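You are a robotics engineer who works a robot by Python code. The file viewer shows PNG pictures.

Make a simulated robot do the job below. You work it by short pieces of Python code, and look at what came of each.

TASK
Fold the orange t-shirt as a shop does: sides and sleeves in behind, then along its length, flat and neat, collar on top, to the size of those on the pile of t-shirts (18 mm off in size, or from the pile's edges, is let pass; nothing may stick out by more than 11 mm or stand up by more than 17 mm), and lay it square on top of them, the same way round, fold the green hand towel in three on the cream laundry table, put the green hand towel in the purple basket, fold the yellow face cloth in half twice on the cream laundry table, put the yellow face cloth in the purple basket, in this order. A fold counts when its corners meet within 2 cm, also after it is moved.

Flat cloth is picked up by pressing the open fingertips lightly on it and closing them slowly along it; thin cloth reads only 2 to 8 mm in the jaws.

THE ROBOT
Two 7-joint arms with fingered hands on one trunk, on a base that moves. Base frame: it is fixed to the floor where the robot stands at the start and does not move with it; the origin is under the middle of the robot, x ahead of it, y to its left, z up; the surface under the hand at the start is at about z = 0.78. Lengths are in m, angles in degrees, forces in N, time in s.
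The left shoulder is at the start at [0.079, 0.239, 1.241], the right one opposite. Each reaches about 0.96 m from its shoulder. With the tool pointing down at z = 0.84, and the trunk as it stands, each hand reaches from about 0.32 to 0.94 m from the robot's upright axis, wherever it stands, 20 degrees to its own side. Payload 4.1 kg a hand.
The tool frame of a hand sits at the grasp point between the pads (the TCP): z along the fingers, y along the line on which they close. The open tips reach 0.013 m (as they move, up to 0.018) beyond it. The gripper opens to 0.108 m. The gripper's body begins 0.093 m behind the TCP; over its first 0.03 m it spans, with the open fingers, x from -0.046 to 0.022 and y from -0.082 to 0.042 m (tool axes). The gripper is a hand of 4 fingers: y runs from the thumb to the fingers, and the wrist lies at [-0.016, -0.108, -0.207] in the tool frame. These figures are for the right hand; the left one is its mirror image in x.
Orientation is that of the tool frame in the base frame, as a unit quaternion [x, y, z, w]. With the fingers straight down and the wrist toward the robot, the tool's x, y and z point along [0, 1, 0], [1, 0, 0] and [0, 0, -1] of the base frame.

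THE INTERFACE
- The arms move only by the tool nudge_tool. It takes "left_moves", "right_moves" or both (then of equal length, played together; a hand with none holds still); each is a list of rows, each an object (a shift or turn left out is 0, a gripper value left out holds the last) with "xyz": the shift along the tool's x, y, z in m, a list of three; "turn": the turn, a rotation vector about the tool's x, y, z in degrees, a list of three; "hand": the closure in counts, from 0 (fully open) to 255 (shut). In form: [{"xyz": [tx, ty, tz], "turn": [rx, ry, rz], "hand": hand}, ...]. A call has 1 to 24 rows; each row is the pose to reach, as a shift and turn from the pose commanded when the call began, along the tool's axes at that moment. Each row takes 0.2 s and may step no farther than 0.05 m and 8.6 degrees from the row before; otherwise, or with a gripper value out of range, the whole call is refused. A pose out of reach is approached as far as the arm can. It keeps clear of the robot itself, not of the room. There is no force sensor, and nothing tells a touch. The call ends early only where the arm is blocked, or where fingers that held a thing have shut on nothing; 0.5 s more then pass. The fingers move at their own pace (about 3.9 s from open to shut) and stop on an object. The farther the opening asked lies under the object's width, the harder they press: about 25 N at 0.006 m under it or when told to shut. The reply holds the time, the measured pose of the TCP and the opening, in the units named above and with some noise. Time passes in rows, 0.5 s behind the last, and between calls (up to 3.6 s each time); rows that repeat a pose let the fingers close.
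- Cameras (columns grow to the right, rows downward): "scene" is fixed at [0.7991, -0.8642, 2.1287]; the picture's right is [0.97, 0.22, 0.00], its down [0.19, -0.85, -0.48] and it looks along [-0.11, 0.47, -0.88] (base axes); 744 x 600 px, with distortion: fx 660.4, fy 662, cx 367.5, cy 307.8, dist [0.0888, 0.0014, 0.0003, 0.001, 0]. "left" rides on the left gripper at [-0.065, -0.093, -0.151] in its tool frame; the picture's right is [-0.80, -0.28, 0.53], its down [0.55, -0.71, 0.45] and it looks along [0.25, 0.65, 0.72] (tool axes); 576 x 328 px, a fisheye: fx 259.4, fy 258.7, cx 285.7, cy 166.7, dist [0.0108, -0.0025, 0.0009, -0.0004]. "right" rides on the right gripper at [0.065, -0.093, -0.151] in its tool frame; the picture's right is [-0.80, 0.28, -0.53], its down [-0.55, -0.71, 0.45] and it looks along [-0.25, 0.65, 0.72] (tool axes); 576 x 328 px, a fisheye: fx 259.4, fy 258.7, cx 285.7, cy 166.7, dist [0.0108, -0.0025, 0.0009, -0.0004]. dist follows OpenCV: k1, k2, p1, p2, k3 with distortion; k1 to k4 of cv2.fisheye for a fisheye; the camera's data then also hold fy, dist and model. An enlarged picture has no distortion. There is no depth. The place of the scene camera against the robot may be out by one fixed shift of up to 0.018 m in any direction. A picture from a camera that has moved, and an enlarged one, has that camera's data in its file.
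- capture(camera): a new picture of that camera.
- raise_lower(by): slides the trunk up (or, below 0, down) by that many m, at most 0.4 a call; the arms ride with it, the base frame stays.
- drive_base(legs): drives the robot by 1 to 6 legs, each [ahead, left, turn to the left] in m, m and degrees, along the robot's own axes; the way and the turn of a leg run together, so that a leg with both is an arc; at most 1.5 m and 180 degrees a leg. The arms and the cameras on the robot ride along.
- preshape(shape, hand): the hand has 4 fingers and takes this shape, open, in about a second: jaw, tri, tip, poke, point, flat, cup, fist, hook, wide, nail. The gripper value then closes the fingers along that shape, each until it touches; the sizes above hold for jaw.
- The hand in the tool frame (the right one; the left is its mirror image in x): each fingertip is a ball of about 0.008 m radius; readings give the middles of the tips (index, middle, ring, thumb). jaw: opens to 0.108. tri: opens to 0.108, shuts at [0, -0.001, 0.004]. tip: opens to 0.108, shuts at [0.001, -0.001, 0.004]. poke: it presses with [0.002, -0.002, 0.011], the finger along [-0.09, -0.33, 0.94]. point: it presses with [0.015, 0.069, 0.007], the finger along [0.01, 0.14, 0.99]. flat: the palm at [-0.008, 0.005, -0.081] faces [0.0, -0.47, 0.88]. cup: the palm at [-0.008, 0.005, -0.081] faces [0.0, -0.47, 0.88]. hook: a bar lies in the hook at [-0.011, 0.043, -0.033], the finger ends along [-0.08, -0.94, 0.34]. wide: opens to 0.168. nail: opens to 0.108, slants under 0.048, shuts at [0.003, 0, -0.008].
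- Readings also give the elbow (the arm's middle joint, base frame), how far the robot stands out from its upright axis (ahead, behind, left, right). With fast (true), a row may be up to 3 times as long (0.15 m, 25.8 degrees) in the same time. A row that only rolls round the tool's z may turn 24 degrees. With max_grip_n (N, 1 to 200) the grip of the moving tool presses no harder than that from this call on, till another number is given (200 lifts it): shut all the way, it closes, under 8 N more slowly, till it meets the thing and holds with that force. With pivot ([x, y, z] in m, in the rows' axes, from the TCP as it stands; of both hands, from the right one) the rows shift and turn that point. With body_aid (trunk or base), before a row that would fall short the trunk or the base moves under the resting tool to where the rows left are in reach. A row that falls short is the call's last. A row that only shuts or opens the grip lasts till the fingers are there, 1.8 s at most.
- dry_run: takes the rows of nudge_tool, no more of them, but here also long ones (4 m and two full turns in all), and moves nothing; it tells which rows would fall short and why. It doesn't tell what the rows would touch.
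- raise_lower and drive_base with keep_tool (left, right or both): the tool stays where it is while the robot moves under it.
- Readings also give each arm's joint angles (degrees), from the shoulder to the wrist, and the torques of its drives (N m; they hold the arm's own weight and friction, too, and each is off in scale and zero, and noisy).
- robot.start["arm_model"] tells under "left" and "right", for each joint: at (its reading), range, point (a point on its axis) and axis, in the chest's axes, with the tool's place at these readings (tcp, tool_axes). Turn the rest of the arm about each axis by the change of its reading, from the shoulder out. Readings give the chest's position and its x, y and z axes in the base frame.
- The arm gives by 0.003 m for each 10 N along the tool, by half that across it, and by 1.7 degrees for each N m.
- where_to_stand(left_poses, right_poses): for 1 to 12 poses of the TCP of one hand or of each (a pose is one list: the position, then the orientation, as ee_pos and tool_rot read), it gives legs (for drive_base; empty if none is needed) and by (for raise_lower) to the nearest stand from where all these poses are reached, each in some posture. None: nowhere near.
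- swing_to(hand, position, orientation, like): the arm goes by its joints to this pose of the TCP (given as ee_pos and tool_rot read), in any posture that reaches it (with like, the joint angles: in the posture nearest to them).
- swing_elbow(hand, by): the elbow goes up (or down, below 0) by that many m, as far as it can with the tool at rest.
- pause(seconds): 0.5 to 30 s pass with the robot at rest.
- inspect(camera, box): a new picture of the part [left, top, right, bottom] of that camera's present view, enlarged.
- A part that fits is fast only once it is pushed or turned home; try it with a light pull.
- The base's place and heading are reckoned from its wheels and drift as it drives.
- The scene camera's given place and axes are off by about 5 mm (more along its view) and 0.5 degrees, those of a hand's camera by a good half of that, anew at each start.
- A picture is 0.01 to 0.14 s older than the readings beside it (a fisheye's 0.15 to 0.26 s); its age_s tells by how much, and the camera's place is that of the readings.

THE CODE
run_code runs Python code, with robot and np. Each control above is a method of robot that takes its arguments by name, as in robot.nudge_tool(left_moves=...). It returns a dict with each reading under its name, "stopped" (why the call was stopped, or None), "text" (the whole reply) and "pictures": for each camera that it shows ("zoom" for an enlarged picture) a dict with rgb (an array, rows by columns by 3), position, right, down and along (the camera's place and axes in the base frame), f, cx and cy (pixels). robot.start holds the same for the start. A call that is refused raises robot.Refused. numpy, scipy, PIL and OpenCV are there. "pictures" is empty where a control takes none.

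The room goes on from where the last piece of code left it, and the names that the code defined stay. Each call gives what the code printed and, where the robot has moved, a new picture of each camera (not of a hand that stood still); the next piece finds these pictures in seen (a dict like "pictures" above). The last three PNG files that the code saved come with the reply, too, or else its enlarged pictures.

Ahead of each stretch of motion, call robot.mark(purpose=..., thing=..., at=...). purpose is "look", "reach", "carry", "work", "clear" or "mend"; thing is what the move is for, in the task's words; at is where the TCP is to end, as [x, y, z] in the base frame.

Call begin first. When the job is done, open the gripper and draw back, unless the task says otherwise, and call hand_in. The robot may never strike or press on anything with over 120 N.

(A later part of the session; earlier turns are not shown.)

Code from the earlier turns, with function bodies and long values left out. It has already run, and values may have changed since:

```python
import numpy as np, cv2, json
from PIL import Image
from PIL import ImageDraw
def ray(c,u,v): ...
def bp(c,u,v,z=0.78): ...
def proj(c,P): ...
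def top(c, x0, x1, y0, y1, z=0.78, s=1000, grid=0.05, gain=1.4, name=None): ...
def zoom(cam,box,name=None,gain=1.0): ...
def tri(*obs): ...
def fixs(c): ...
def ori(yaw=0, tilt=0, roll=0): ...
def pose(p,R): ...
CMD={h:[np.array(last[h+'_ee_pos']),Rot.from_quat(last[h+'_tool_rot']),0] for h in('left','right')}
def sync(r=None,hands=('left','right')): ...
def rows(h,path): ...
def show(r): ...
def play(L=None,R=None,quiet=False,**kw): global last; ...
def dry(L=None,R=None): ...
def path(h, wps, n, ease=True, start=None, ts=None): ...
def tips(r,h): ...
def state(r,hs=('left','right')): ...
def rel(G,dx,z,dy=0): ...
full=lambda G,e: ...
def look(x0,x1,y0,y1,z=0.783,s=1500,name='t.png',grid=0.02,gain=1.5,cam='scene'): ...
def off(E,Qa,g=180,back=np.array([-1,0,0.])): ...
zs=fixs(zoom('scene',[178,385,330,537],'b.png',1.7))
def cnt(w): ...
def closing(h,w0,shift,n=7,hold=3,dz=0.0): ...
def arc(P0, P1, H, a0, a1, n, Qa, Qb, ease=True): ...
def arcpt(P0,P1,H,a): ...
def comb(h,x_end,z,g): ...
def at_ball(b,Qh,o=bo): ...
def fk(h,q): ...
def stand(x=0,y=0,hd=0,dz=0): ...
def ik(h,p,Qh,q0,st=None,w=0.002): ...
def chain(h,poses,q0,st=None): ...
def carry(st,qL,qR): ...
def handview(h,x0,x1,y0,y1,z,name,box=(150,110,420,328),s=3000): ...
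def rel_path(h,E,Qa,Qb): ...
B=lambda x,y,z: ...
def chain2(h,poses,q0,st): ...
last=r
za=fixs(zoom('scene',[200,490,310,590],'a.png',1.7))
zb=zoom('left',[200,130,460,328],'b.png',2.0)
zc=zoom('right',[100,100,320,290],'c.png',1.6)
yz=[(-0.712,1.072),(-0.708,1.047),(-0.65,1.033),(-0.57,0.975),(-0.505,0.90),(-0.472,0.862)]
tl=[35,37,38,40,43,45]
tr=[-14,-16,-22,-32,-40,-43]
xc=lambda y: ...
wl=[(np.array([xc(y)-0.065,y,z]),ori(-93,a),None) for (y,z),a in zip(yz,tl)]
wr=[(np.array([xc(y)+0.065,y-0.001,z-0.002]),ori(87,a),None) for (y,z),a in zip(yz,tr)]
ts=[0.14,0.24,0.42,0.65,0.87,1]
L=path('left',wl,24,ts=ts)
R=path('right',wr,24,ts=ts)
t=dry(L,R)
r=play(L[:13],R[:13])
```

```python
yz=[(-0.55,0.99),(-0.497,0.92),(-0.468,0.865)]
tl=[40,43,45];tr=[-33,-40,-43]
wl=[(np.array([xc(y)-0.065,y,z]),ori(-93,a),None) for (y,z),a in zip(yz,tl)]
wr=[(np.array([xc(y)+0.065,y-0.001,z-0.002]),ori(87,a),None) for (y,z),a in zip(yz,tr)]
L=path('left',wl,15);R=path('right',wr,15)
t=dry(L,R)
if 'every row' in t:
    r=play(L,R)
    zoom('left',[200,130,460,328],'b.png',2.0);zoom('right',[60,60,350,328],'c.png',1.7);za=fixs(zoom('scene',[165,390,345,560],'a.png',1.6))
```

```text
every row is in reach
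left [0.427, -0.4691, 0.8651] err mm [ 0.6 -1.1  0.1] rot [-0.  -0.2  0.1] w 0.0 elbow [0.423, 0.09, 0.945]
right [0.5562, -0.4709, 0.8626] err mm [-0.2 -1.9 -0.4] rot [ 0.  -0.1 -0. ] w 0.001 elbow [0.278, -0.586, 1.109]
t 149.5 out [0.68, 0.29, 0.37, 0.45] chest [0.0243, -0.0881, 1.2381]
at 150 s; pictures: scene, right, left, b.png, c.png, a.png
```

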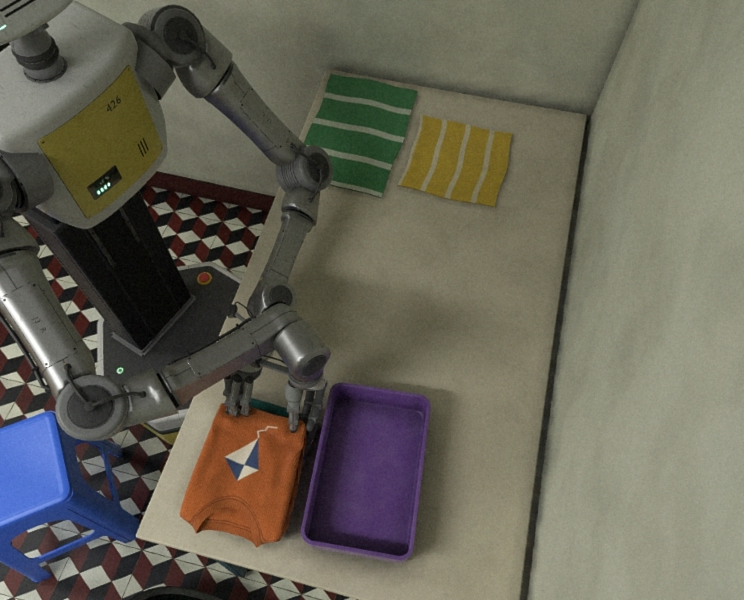

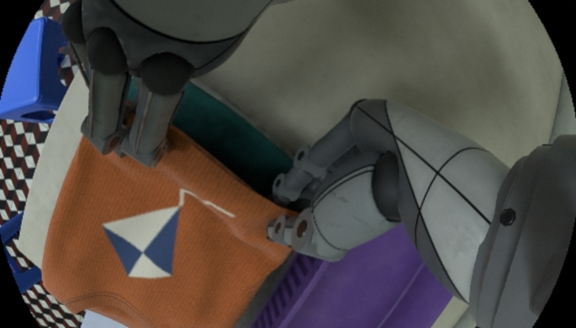

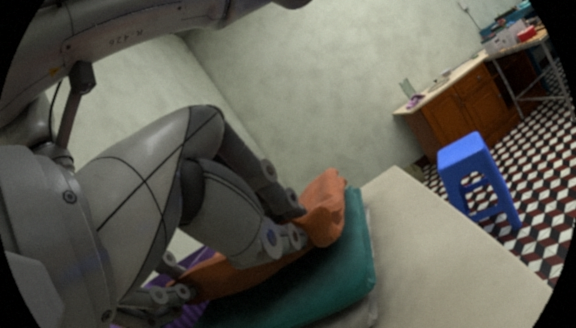

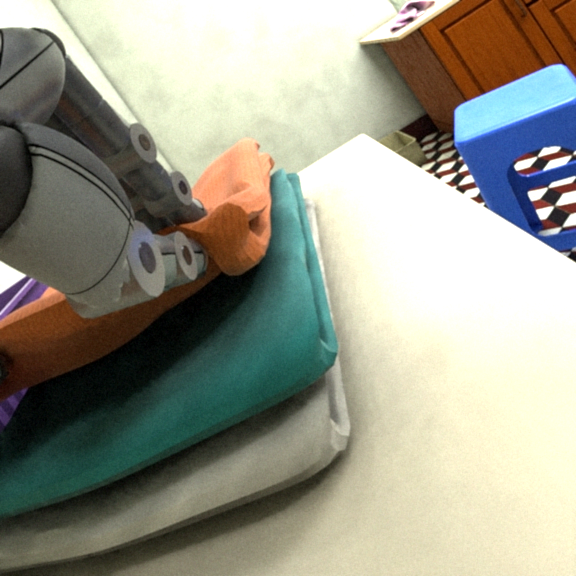

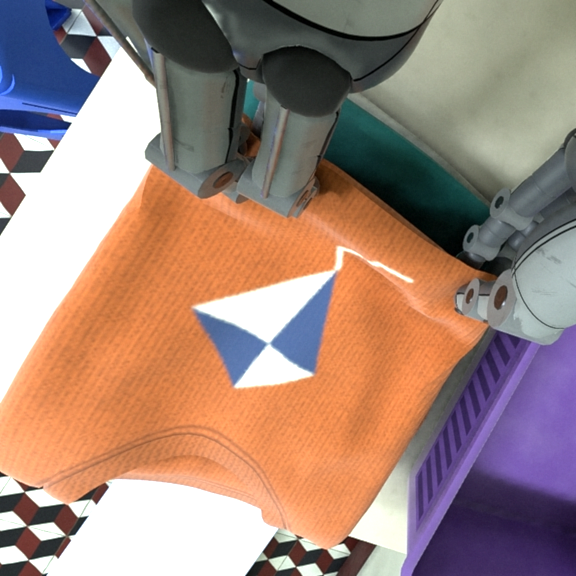

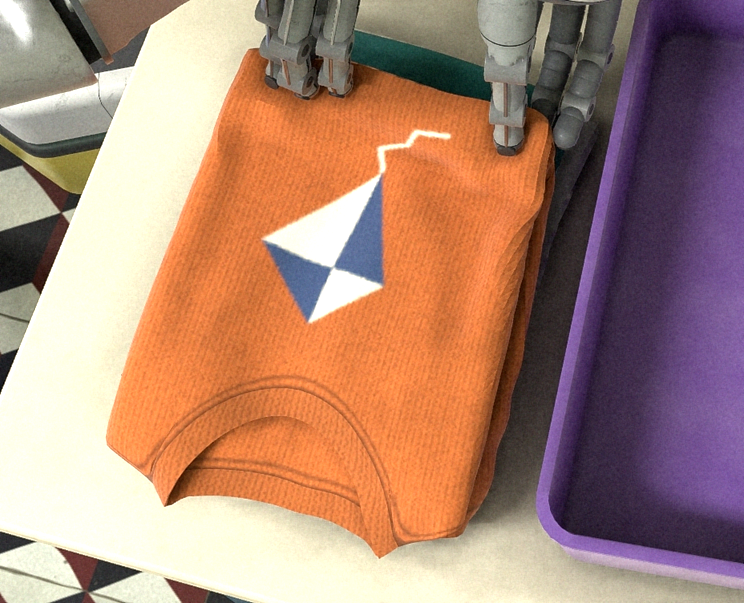

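```python
zc=zoom('right',[20,190,300,328],'c.png',1.7)
PILE=np.array([bp(zs,*p,0.818)[:2] for p in [(98,437),(150,470),(174,512),(280,510),(377,574),(410,557),(470,553),(486,545),(548,320),(605,143),(590,128),(440,77),(290,41),(272,48),(262,62),(175,258)]])
def overlay(zz,z,name,x0=0.35,x1=0.63,y0=-0.73,y1=-0.39,s=2800):
    I=top(zz,x0,x1,y0,y1,z=z,s=s,grid=0.02,gain=1.4);d=ImageDraw.Draw(I)
    P=[((y1-p[1])*s,(x1-p[0])*s) for p in PILE];d.line(P+[P[0]],fill=(0,255,255),width=1);I.save(name)
overlay(za,0.835,'a.png')
zl=zoom('left',[270,140,400,260],'b.png',2.0)
```

```text
at 150 s; pictures: c.png, a.png, b.png
```

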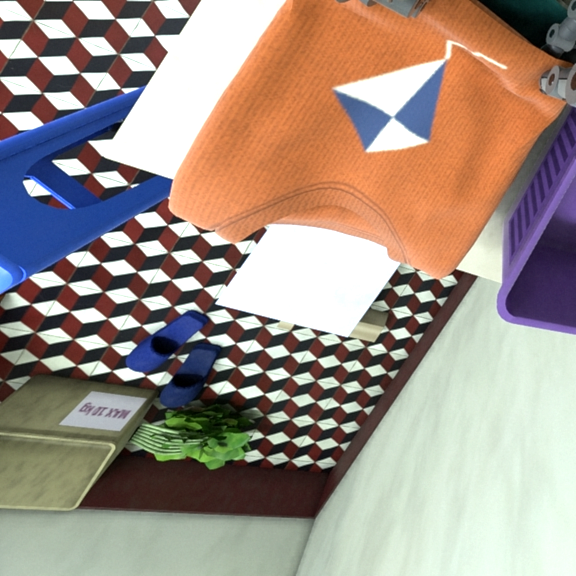

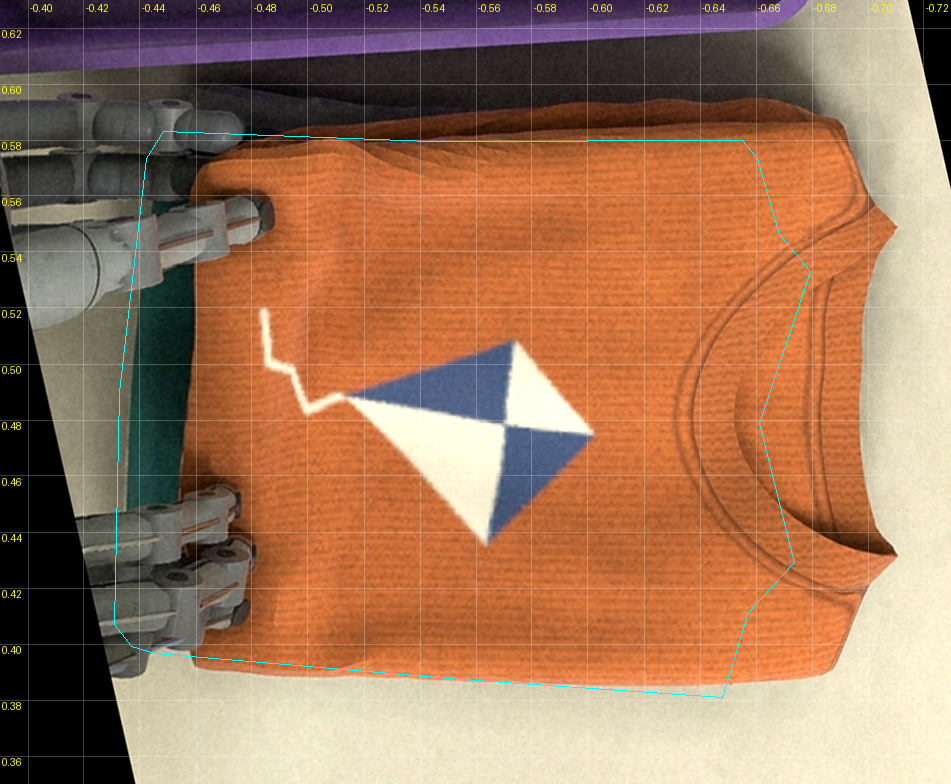

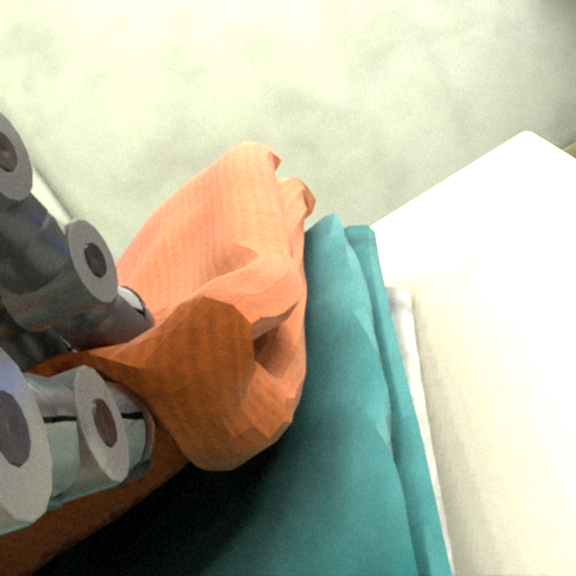

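```python
EL=np.array([0.4265,-0.436,0.840]);ER=np.array([0.556,-0.4425,0.838])
L=path('left',[(EL+[0,-0.012,0.012],ori(-94,46),None),(EL,ori(-94,47),None)],8);R=path('right',[(ER+[0,-0.012,0.012],ori(86,-44),None),(ER,ori(86,-45),None)],8)
t=dry(L,R)
if 'every row' in t:
    robot.mark(purpose='carry',thing='orange t-shirt',at=ER.tolist())
    r=play(L,R);state(r)
    za=fixs(zoom('scene',[165,380,345,550]));overlay(za,0.835,'a.png');zl=zoom('left',[240,130,420,300],'b.png',2.0)
```

```text
every row is in reach
left [0.4268, -0.4367, 0.8421] err mm [ 0.3 -0.7  2.1] rot [-0.2 -0.1  0. ] w 0.0 elbow [0.4, 0.119, 0.927]
right [0.5551, -0.4435, 0.8384] err mm [-0.9 -1.   0.4] rot [ 0.  -0.  -0.2] w 0.001 elbow [0.289, -0.564, 1.093]
t 151.7 out [0.67, 0.29, 0.4, 0.42] chest [0.0237, -0.0873, 1.2382]
  left z 0.8421 dz 2.1 w 0.0 tipz [0.8325 0.8332 0.8345 0.8208] loc [ 0.0015  0.004   0.0033  0.0049  0.0006  0.0002 -0.0145  0.0039] tq [14.43, 2.71, 4.03, 4.14, -0.25, 0.08]
  right z 0.8384 dz 0.4 w 0.001 tipz [0.8213 0.8207 0.8277 0.836 ] loc [ 0.0077  0.0051  0.01    0.0037  0.0032  0.0006 -0.0102  0.0023] tq [28.3, 5.97, 11.6, 2.59, -0.34, -0.15]
at 152 s; pictures: scene, right, left, a.png, b.png
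```

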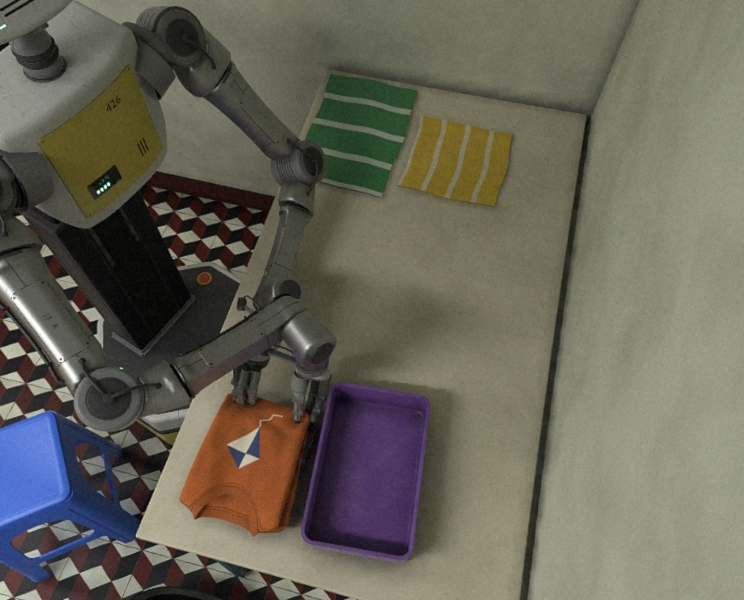

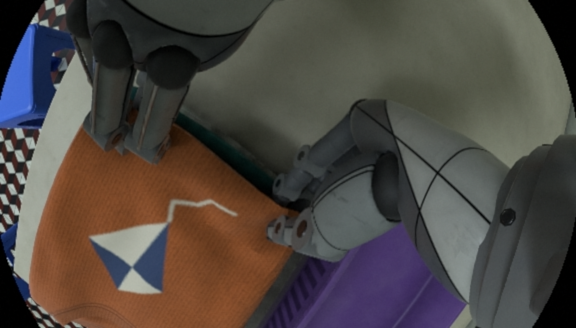

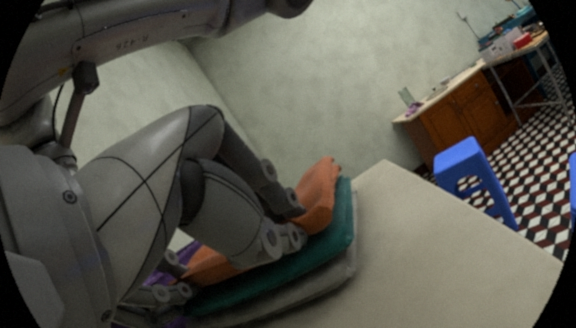

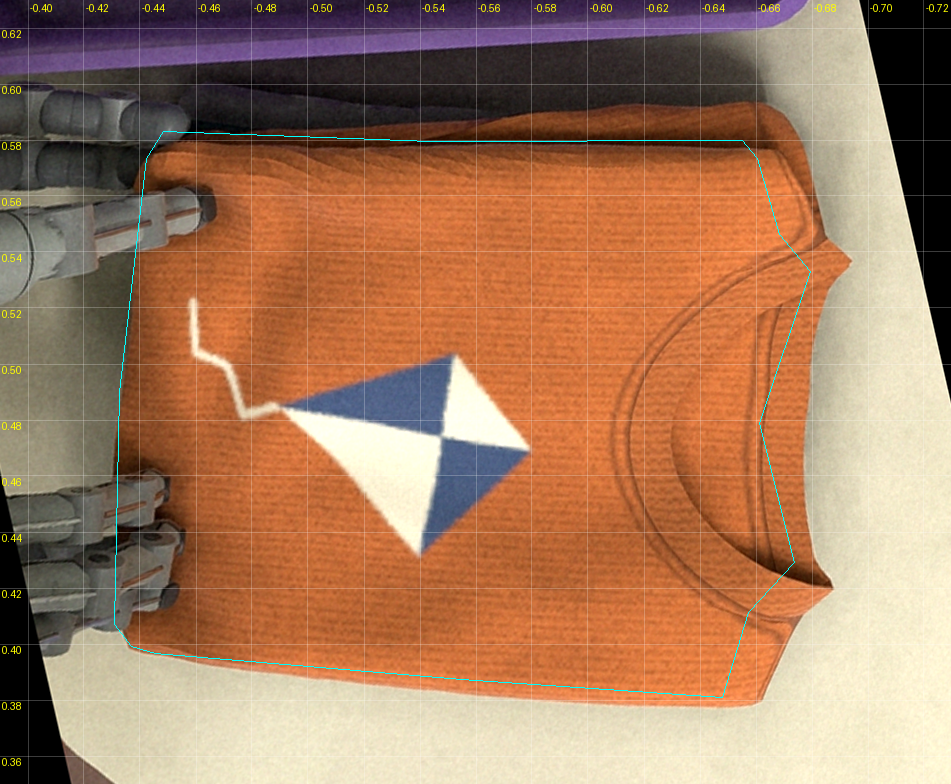

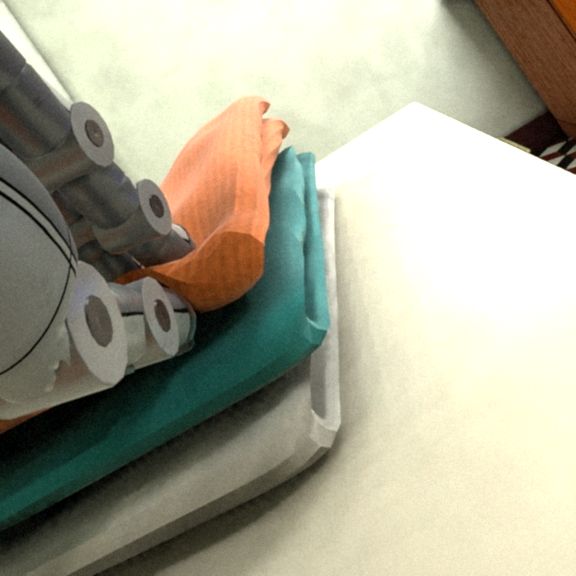

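```python
EL=np.array([0.4265,-0.432,0.843]);ER=np.array([0.556,-0.4345,0.839])
r=play(path('left',[(EL,ori(-93,47),None)],4),path('right',[(ER,ori(87,-45),None)],4));state(r)
za=fixs(zoom('scene',[165,380,345,550]));overlay(za,0.835,'a.png');zl=zoom('left',[240,130,420,300],'b.png',2.0);zc=zoom('right',[130,200,330,328],'c.png',1.7)
```

```text
left [0.4266, -0.4328, 0.8433] err mm [ 0.1 -0.8  0.3] rot [-0.2  0.   0.1] w 0.0 elbow [0.396, 0.124, 0.924]
right [0.5552, -0.4362, 0.8389] err mm [-0.8 -1.7 -0.1] rot [ 0.1  0.  -0.2] w 0.001 elbow [0.291, -0.561, 1.093]
t 155.8 out [0.67, 0.29, 0.4, 0.42] chest [0.0239, -0.0876, 1.2382]
  left z 0.8433 dz 0.3 w 0.0 tipz [0.8337 0.8344 0.8356 0.822 ] loc [ 0.0015  0.004   0.0033  0.0049  0.0006  0.0002 -0.0145  0.0039] tq [15.06, 1.58, 4.51, 5.95, -0.3, 0.54]
  right z 0.8389 dz -0.1 w 0.001 tipz [0.8219 0.8212 0.8282 0.8365] loc [ 0.0077  0.0051  0.01    0.0037  0.0032  0.0006 -0.0102  0.0023] tq [29.01, 4.92, 11.53, 2.75, -0.33, -0.19]
at 156 s; pictures: scene, right, left, a.png, b.png, c.png
```

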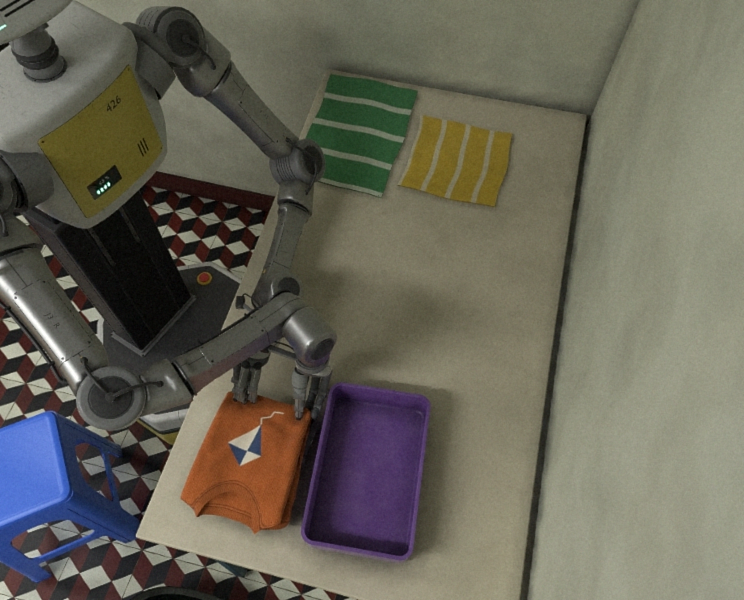

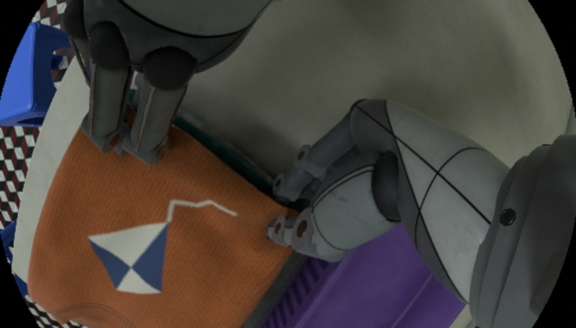

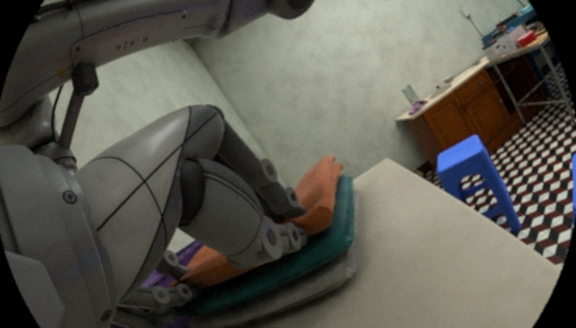

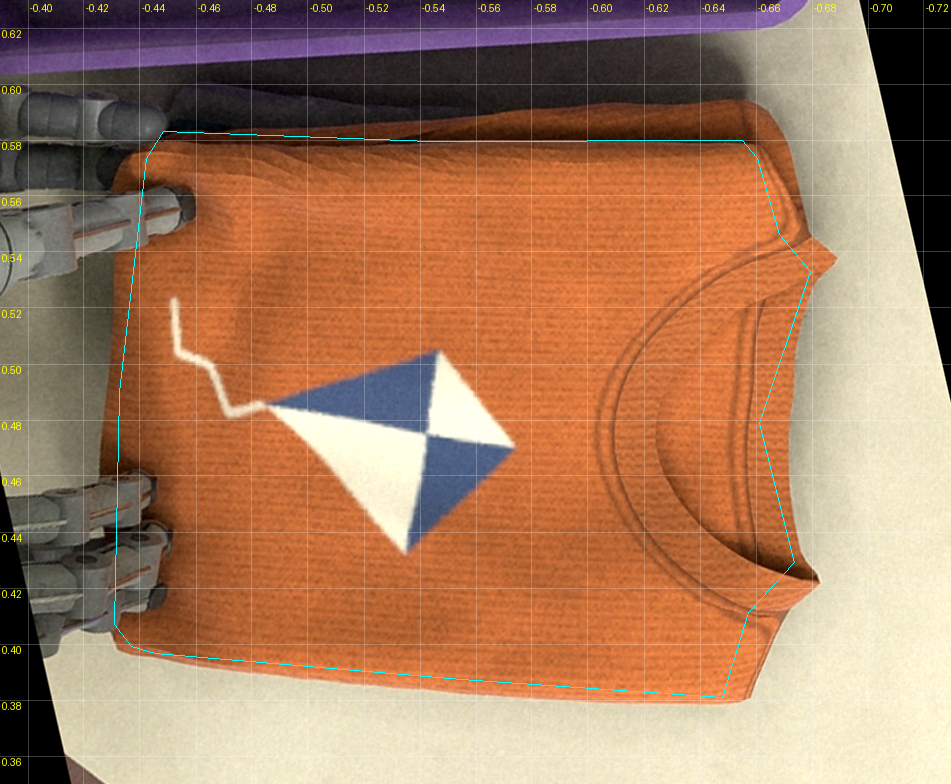

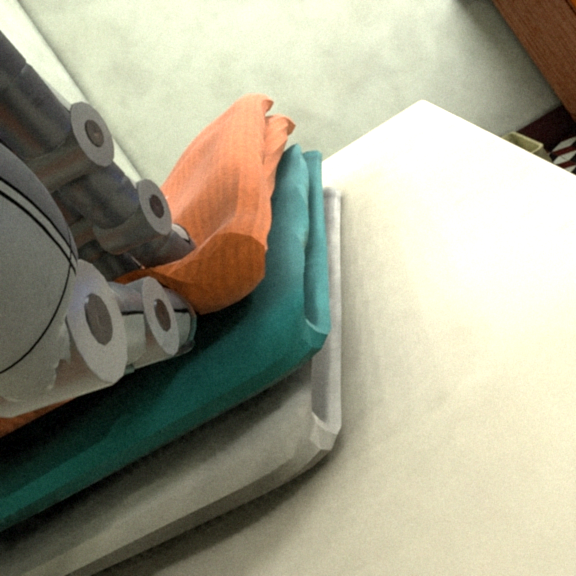

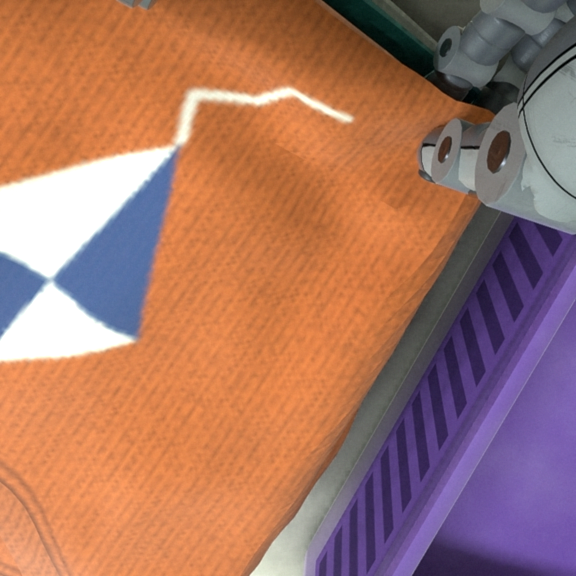

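```python
robot.mark(purpose='clear',thing='orange t-shirt',at=(ER+[-0.004,0.045,0.06]).tolist())
g=cnt(0.026)
def off2(h,E,Qa,Qb):
    P=path(h,[(E+[0,0.001,0.002],Qa,None),(E+[0,0.005,0.005],Qa,None),(E+[-0.002,0.03,0.008],Qa,None),(E+[-0.004,0.045,0.06],Qb,None)],14,ts=[0.2,0.4,0.68,1],ease=False)
    return [(p,q,g) for p,q,_ in P]
L=off2('left',EL,ori(-93,47),ori(-93,35));R=off2('right',ER,ori(87,-45),ori(87,-33))
t=dry(L,R)
if 'every row' in t:
    r=play(L,R)
    za=fixs(zoom('scene',[165,380,345,550]));overlay(za,0.838,'a.png');zl=zoom('left',[230,130,400,300],'b.png',2.0);zc=zoom('right',[20,130,330,328],'c.png',1.7)
```

```text
every row is in reach
left [0.4221, -0.3868, 0.9028] err mm [-0.4  0.2 -0.2] rot [-0.1 -0.   0.2] w 0.0269 elbow [0.502, 0.152, 1.036]
right [0.5511, -0.3909, 0.8994] err mm [-0.9 -1.4  0.4] rot [ 0.2 -0.   0.1] w 0.0275 elbow [0.29, -0.574, 1.112]
t 159.7 out [0.66, 0.29, 0.46, 0.43] chest [0.0244, -0.0876, 1.2381]
at 160 s; pictures: scene, right, left, a.png, b.png, c.png
```

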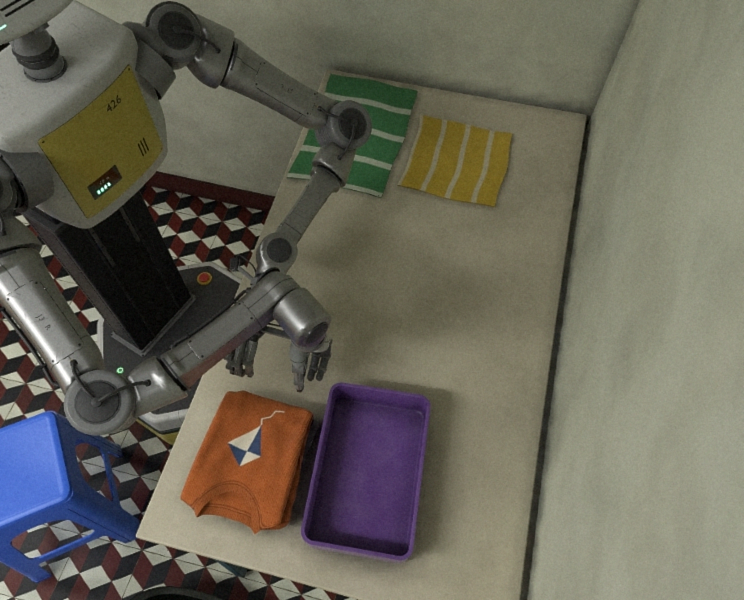

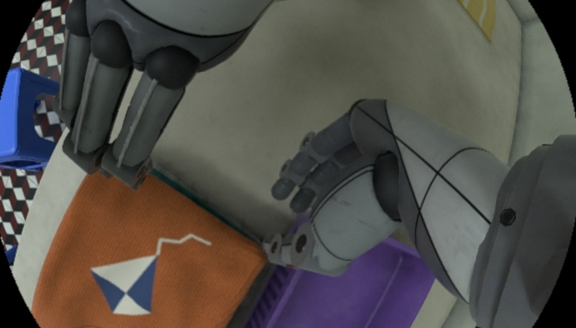

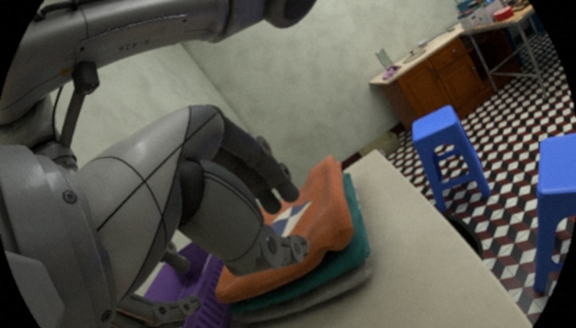

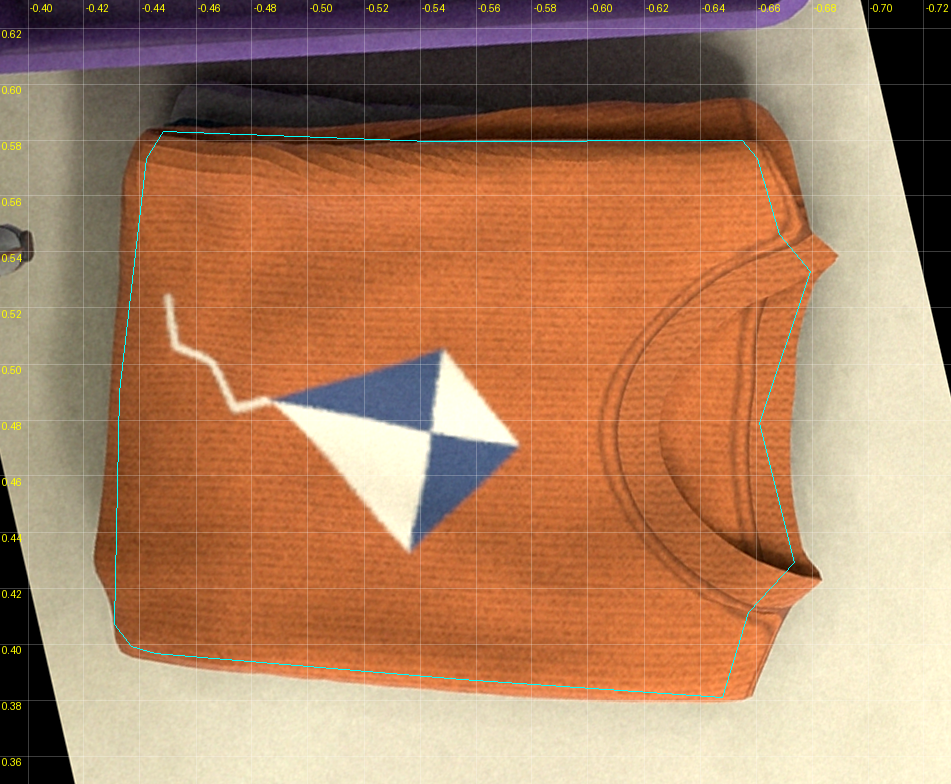

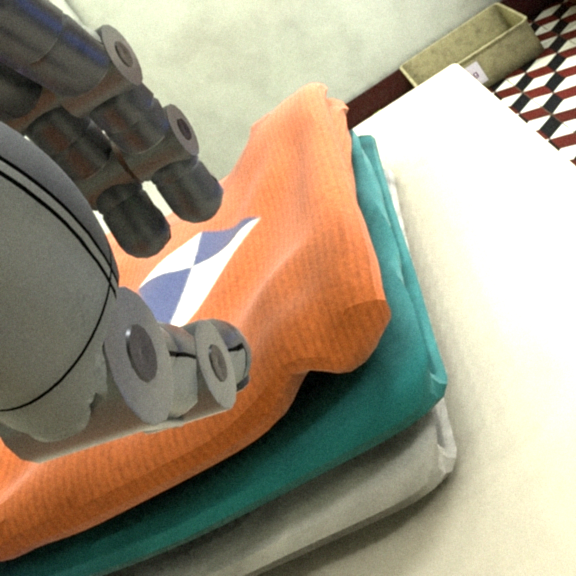

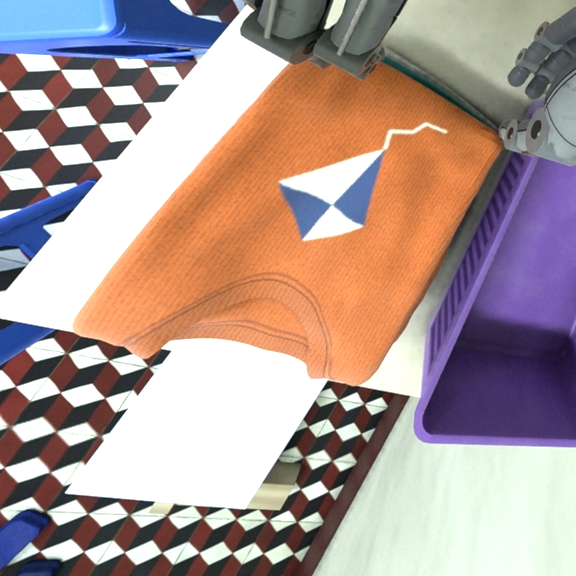

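```python
za=fixs(zoom('scene',[175,385,330,540],'a.png',1.6));zc=zoom('right',[25,160,275,328],'c.png',1.6);zl=zoom('left',[255,145,385,275],'b.png',1.9)
```

```text
at 160 s; pictures: a.png, c.png, b.png
```

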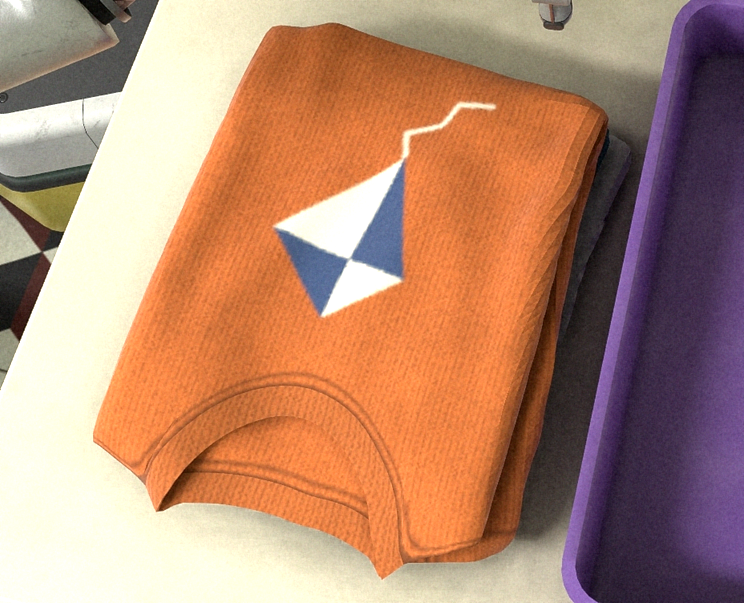

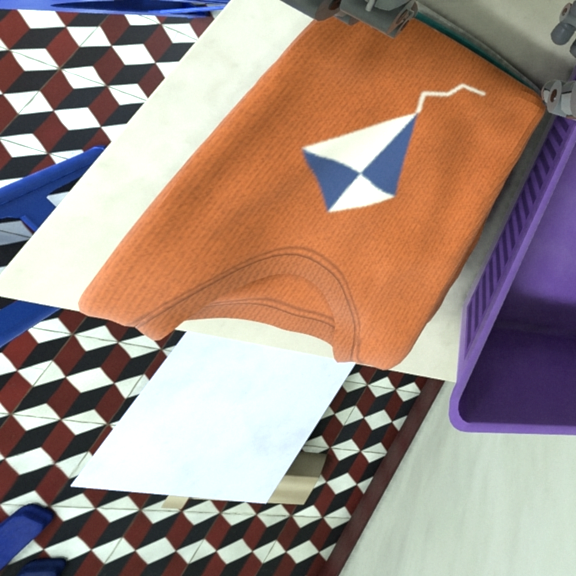

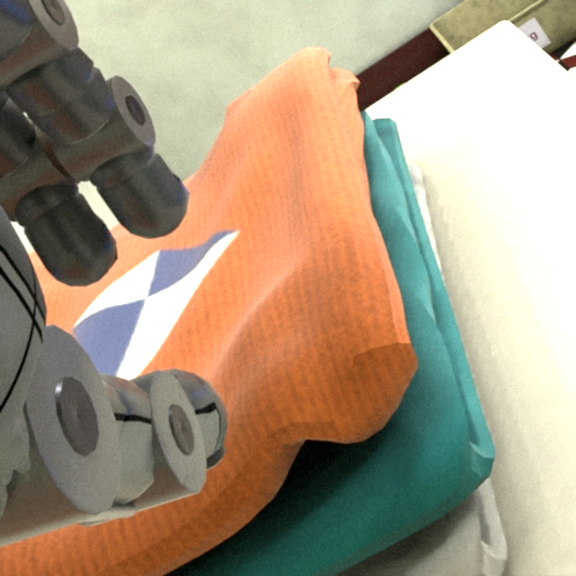

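```python
print('kite c',tri((za,349,260),(zc,361,173),(zl,146,298)))
print('kite near',tri((za,274,228),(zc,303,150),(zl,237,231)))
print('kite top',tri((za,323,318),(zc,330,211),(zl,160,251)))
print('kite far',tri((za,403,280),(zc,394,196),(zl,74,330)))
print('kite bot',tri((za,405,158),(zc,417,112)),'tail',tri((za,495,106),(zc,485,94)))
print('collar front',tri((za,300,373),(zc,298,249)),'back seam',tri((za,275,472),(zc,262,300)))
print('near shoulder',tri((za,94,438),(zc,80,305),(zl,329,57)))
print('near tip',tri((za,157,511),(zc,158,340)),'far tip',tri((za,383,579),(zc,342,362)))
print('near fold corner',tri((za,272,28),(zl,408,346)))
def onx(c,u,v,x):o,d=ray(c,u,v);return o+d*(x-o[0])/d[0]
def ony(c,u,v,y):o,d=ray(c,u,v);return o+d*(y-o[1])/d[1]
print('left cam pos',zl['position'])
for n,p,y in[('sh top',(315,47),-0.655),('hem near',(358,84),-0.655),('teal sh',(366,112),-0.648),('teal low',(393,121),-0.648),('fold corner top',(340,348),-0.432),('fold corner bottom',(360,442),-0.432),('dent',(305,441),-0.425),('teal fold top',(480,447),-0.44),('teal fold low',(490,475),-0.432)]: print(n,ony(zl,*p,y))
```

```text
kite c (array([ 0.4736, -0.5429,  0.8351]), array([0.0018, 0.0023, 0.0015]))
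kite near (array([ 0.4322, -0.5369,  0.8403]), array([0.0021, 0.0023, 0.0011]))
kite top (array([ 0.4691, -0.5746,  0.8346]), array([0.0023, 0.002 , 0.0015]))
kite far (array([ 0.504 , -0.5481,  0.8382]), array([0.0016, 0.0018, 0.001 ]))
kite bot (array([ 0.4848, -0.4854,  0.8315]), array([0.0012, 0.0012])) tail (array([ 0.5245, -0.4488,  0.8359]), array([0.0002, 0.0002]))
collar front (array([ 0.4655, -0.6038,  0.833 ]), array([0.0029, 0.0029])) back seam (array([ 0.4644, -0.651 ,  0.823 ]), array([0.0049, 0.0049]))
near shoulder (array([ 0.3783, -0.6571,  0.837 ]), array([0.0029, 0.0034, 0.001 ]))
near tip (array([ 0.4196, -0.6819,  0.8284]), array([0.0012, 0.0012])) far tip (array([ 0.536 , -0.687 ,  0.8211]), array([0.0001, 0.0001]))
near fold corner (array([ 0.3961, -0.434 ,  0.8368]), array([0.0013, 0.0013]))
left cam pos [ 0.3644 -0.2204  0.9726]
sh top [ 0.3806 -0.655   0.8439]
hem near [ 0.3748 -0.655   0.819 ]
teal sh [ 0.3788 -0.648   0.8089]
teal low [ 0.3717 -0.648   0.7986]
fold corner top [ 0.4074 -0.432   0.8471]
fold corner bottom [ 0.4175 -0.432   0.8233]
dent [ 0.4258 -0.425   0.8357]
teal fold top [ 0.3965 -0.44    0.7996]
teal fold low [ 0.3975 -0.432   0.7979]
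at 160 s; pictures: none, as the robot has not moved
```

```python
Qt=ori(-1,-1);w=0.106;fo=np.array([-0.001,w/2+0.0075,0.004])
BT=lambda x,y,z:at_ball([x,y,z],Qt,fo)
PLp=np.array([0.412,-0.455,0.8405]);Qlp=ori(-93,3)
robot.mark(purpose='work',thing='orange t-shirt',at=BT(0.601,-0.628,0.828).tolist())
L=path('left',[(np.array([0.415,-0.42,0.905]),ori(-93,20),cnt(0.012)),(PLp+[0,0,0.04],Qlp,None),(PLp+[0,0,0.015],Qlp,None),(PLp,Qlp,None)],24,ts=[0.3,0.62,0.82,1])
R=path('right',[(np.array([0.56,-0.50,0.925]),ori(50,-15),cnt(0.06)),(BT(0.602,-0.622,0.89),ori(3,-2),cnt(w)),(BT(0.602,-0.628,0.862),Qt,None)],24,ts=[0.4,0.85,1])
t=dry(L,R)
if 'every row' in t:
    r=play(L,R);state(r)
    zc=zoom('right',[100,100,400,328],'c.png',1.6);zl=zoom('left',[200,110,400,310],'b.png',1.9);za=fixs(zoom('scene',[215,440,345,570],'a.png',1.6))
```

```text
every row is in reach
left [0.412, -0.4567, 0.8421] err mm [ 0.  -1.7  1.6] rot [-0.3 -0.3  0. ] w 0.0134 elbow [0.536, -0.05, 1.2]
right [0.5405, -0.628, 0.8664] err mm [-1.1 -2.1 -0.7] rot [0.2 0.2 0.2] w 0.103 elbow [0.093, -0.655, 1.042]
t 165.1 out [0.76, 0.29, 0.31, 0.59] chest [0.0234, -0.0892, 1.2386]
  left z 0.8421 dz 1.6 w 0.0134 tipz [0.8317 0.8317 0.835  0.8329] loc [ 0.0101  0.0029  0.0116  0.0031  0.0087 -0.0002 -0.008   0.0007] tq [20.83, 5.86, 6.82, -0.79, -0.56, 0.19]
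  right z 0.8664 dz -0.7 w 0.103 tipz [0.8529 0.853  0.8566 0.8575] loc [ 0.0612  0.0042  0.0628  0.004   0.0629  0.0003 -0.0606  0.0022] tq [23.63, 13.52, 11.93, 4.76, -0.55, 0.64]
at 165 s; pictures: scene, right, left, c.png, b.png, a.png
```

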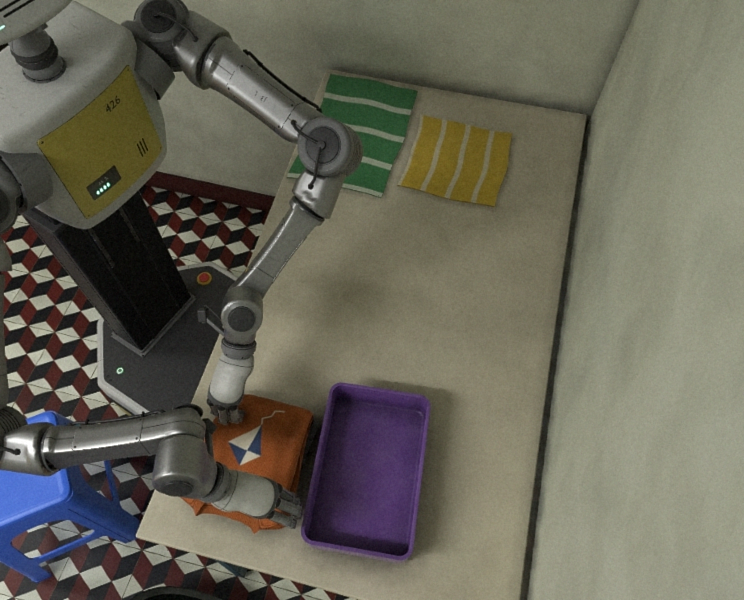

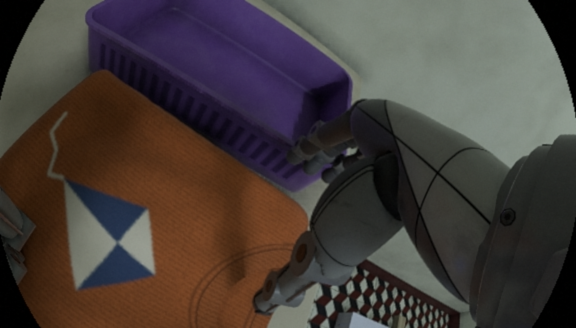

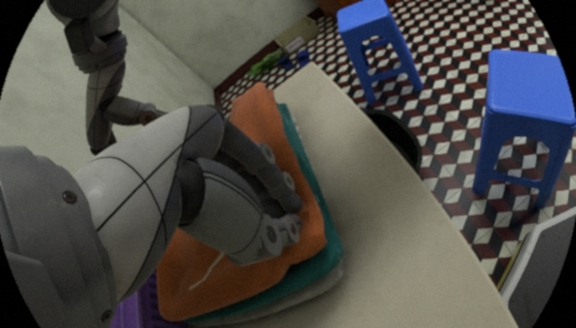

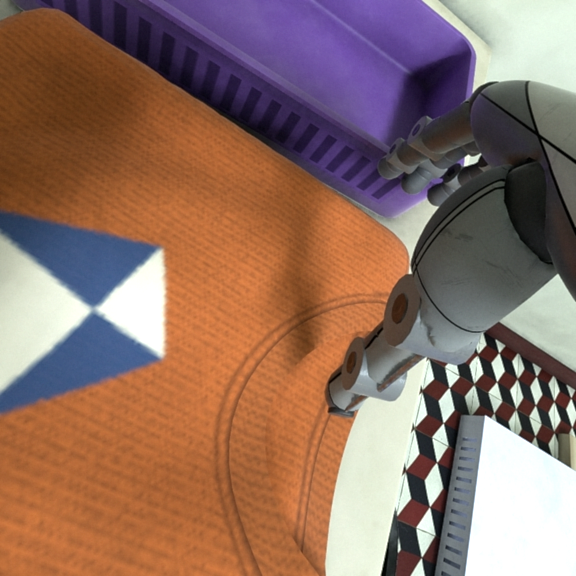

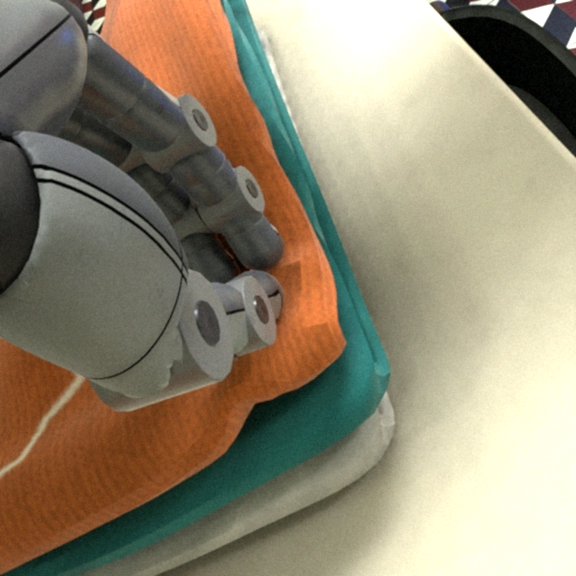

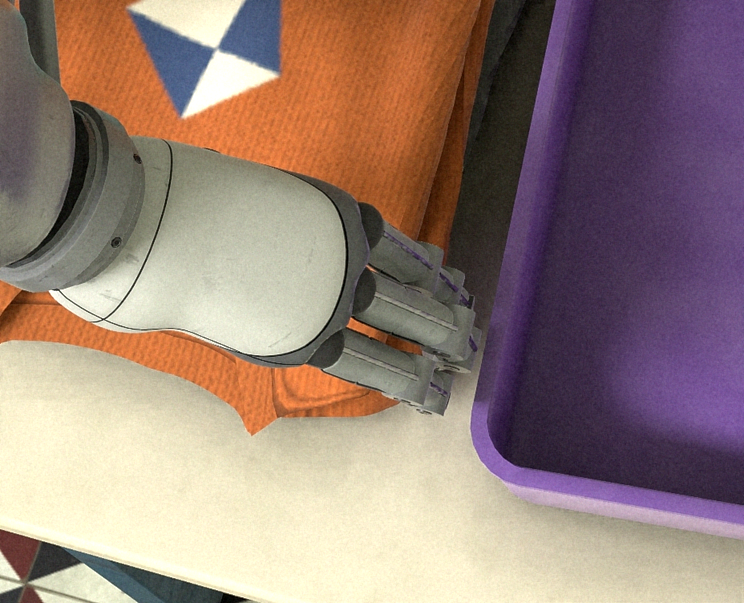

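```python
print('knuckle',[bp(za,483,340,z) for z in(0.87,0.88,0.89)])
print('rim',[bp(za,481,365,z) for z in(0.85,0.855,0.86)],bp(za,505,250,0.855))
zc=zoom('right',[70,0,380,200])
I=Image.fromarray(np.clip(zc['rgb']*2.0,0,255).astype(np.uint8));d=ImageDraw.Draw(I)
for z,col in((0.845,'red'),(0.855,'yellow'),(0.865,'cyan')):
    P=[bp(za,556,10,z),bp(za,505,250,z),bp(za,473,410,z)];P=[P[0]+(P[0]-P[2])*0.9]+P
    d.line([tuple(u) for u in proj(zc,P)],fill=col,width=1)
I.resize((I.width*2,I.height*2)).save('c.png')
```

```text
knuckle [array([ 0.6216, -0.6389,  0.87  ]), array([ 0.6229, -0.6407,  0.88  ]), array([ 0.6243, -0.6426,  0.89  ])]
rim [array([ 0.6206, -0.6448,  0.85  ]), array([ 0.6213, -0.6457,  0.855 ]), array([ 0.622 , -0.6465,  0.86  ])] [ 0.6187 -0.6001  0.855 ]
at 165 s; pictures: c.png
```

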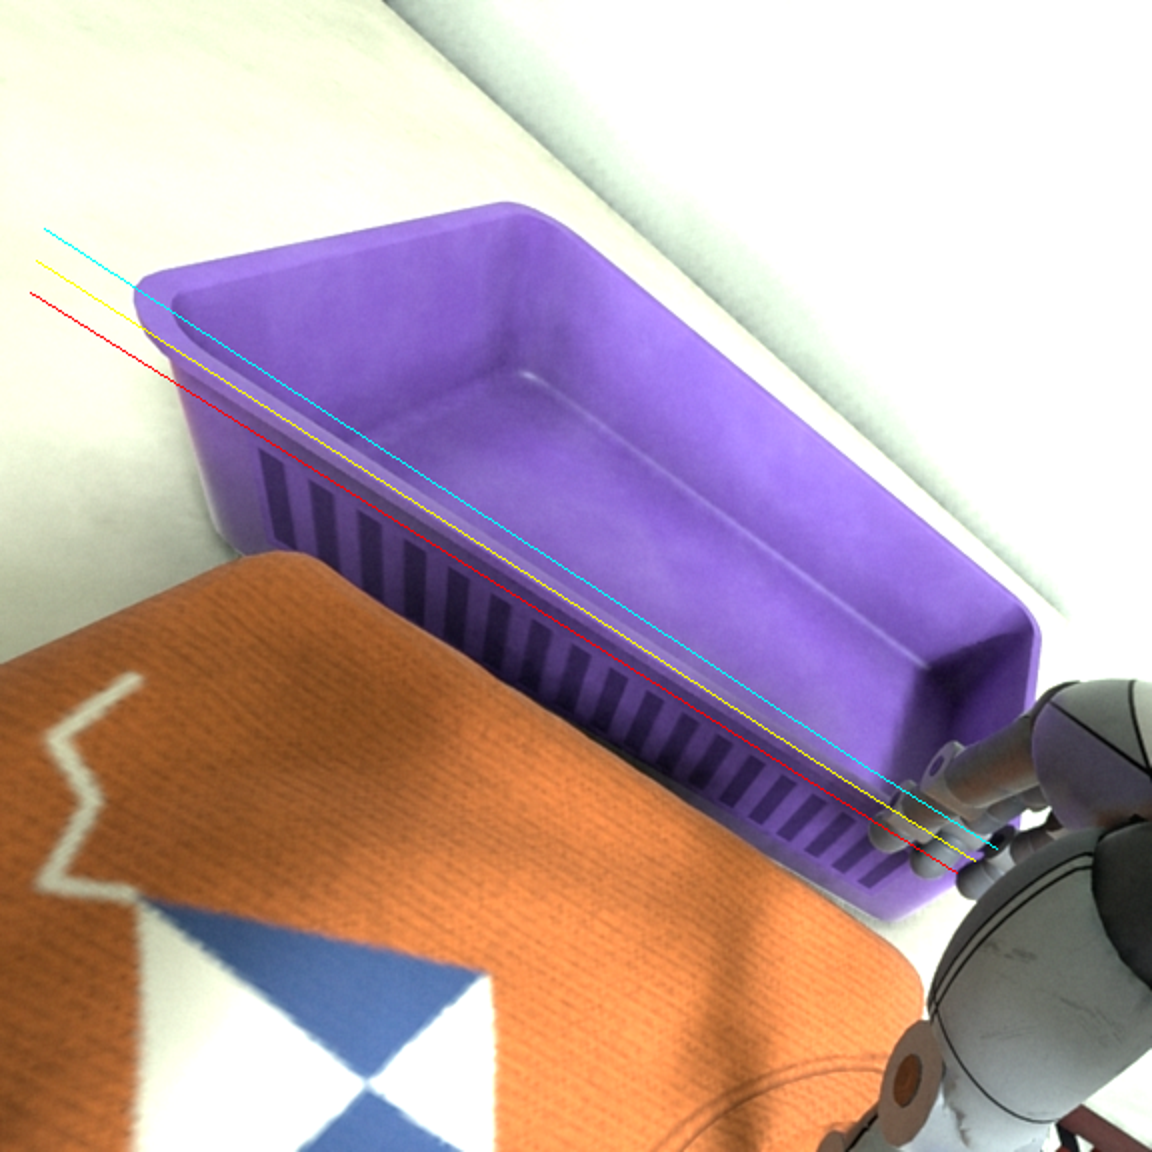

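```python
p0=CMD['right'][0].copy();T1=p0+[-0.005,0,-0.0355]
robot.mark(purpose='work',thing='orange t-shirt',at=T1.tolist())
R=path('right',[(p0+[-0.005,0,-0.012],Qt,None),(T1,Qt,None)],7)
r=play(None,R);state(r,['right'])
za=fixs(zoom('scene',[215,440,345,570],'a.png',1.6))
R=[(T1+[-0.0085*k/5,0,0],Qt,cnt(0.104-0.017*k/5)) for k in range(1,6)]
r=play(None,R);state(r,['right']);print(tips(r,'right'))
zb=fixs(zoom('scene',[215,440,345,570],'b.png',1.6));zc=zoom('right',[100,100,400,328],'c.png',1.6)
```

```text
left [0.4117, -0.4568, 0.8426] err mm [-0.3 -1.8  2.1] rot [-0.3 -0.3  0. ] w 0.0083 elbow [0.536, -0.05, 1.2]
right [0.5358, -0.6276, 0.8326] err mm [-0.8 -1.7  1. ] rot [0.2 0.3 0.4] w 0.103 elbow [0.087, -0.647, 1.028]
t 167.2 out [0.76, 0.29, 0.31, 0.59] chest [0.0231, -0.089, 1.2388]
  right z 0.8326 dz 1.0 w 0.103 tipz [0.819  0.8192 0.8228 0.8241] loc [ 0.0612  0.0042  0.0628  0.004   0.0629  0.0003 -0.0616  0.0019] tq [20.99, 12.82, 9.82, 4.12, -0.24, 0.47]
left [0.4116, -0.4567, 0.8426] err mm [-0.4 -1.7  2.1] rot [-0.4 -0.3  0. ] w 0.0086 elbow [0.536, -0.05, 1.2]
right [0.5283, -0.6278, 0.8359] err mm [ 0.2 -1.9  4.3] rot [-0.   0.3  0.2] w 0.0874 elbow [0.081, -0.649, 1.029]
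t 168.6 out [0.75, 0.29, 0.31, 0.59] chest [0.0223, -0.0884, 1.2387]
  right z 0.8359 dz 4.3 w 0.0874 tipz [0.8215 0.8215 0.8267 0.8248] loc [ 0.046   0.0054  0.0498  0.0053  0.0498  0.0001 -0.038   0.004 ] tq [16.22, 11.16, 8.08, 3.17, -0.13, 0.16]
[[ 0.5743 -0.6203  0.8295]
 [ 0.5778 -0.6382  0.8295]
 [ 0.5777 -0.6554  0.8347]
 [ 0.4902 -0.6316  0.8328]]
at 169 s; pictures: scene, right, left, a.png, b.png, c.png
```

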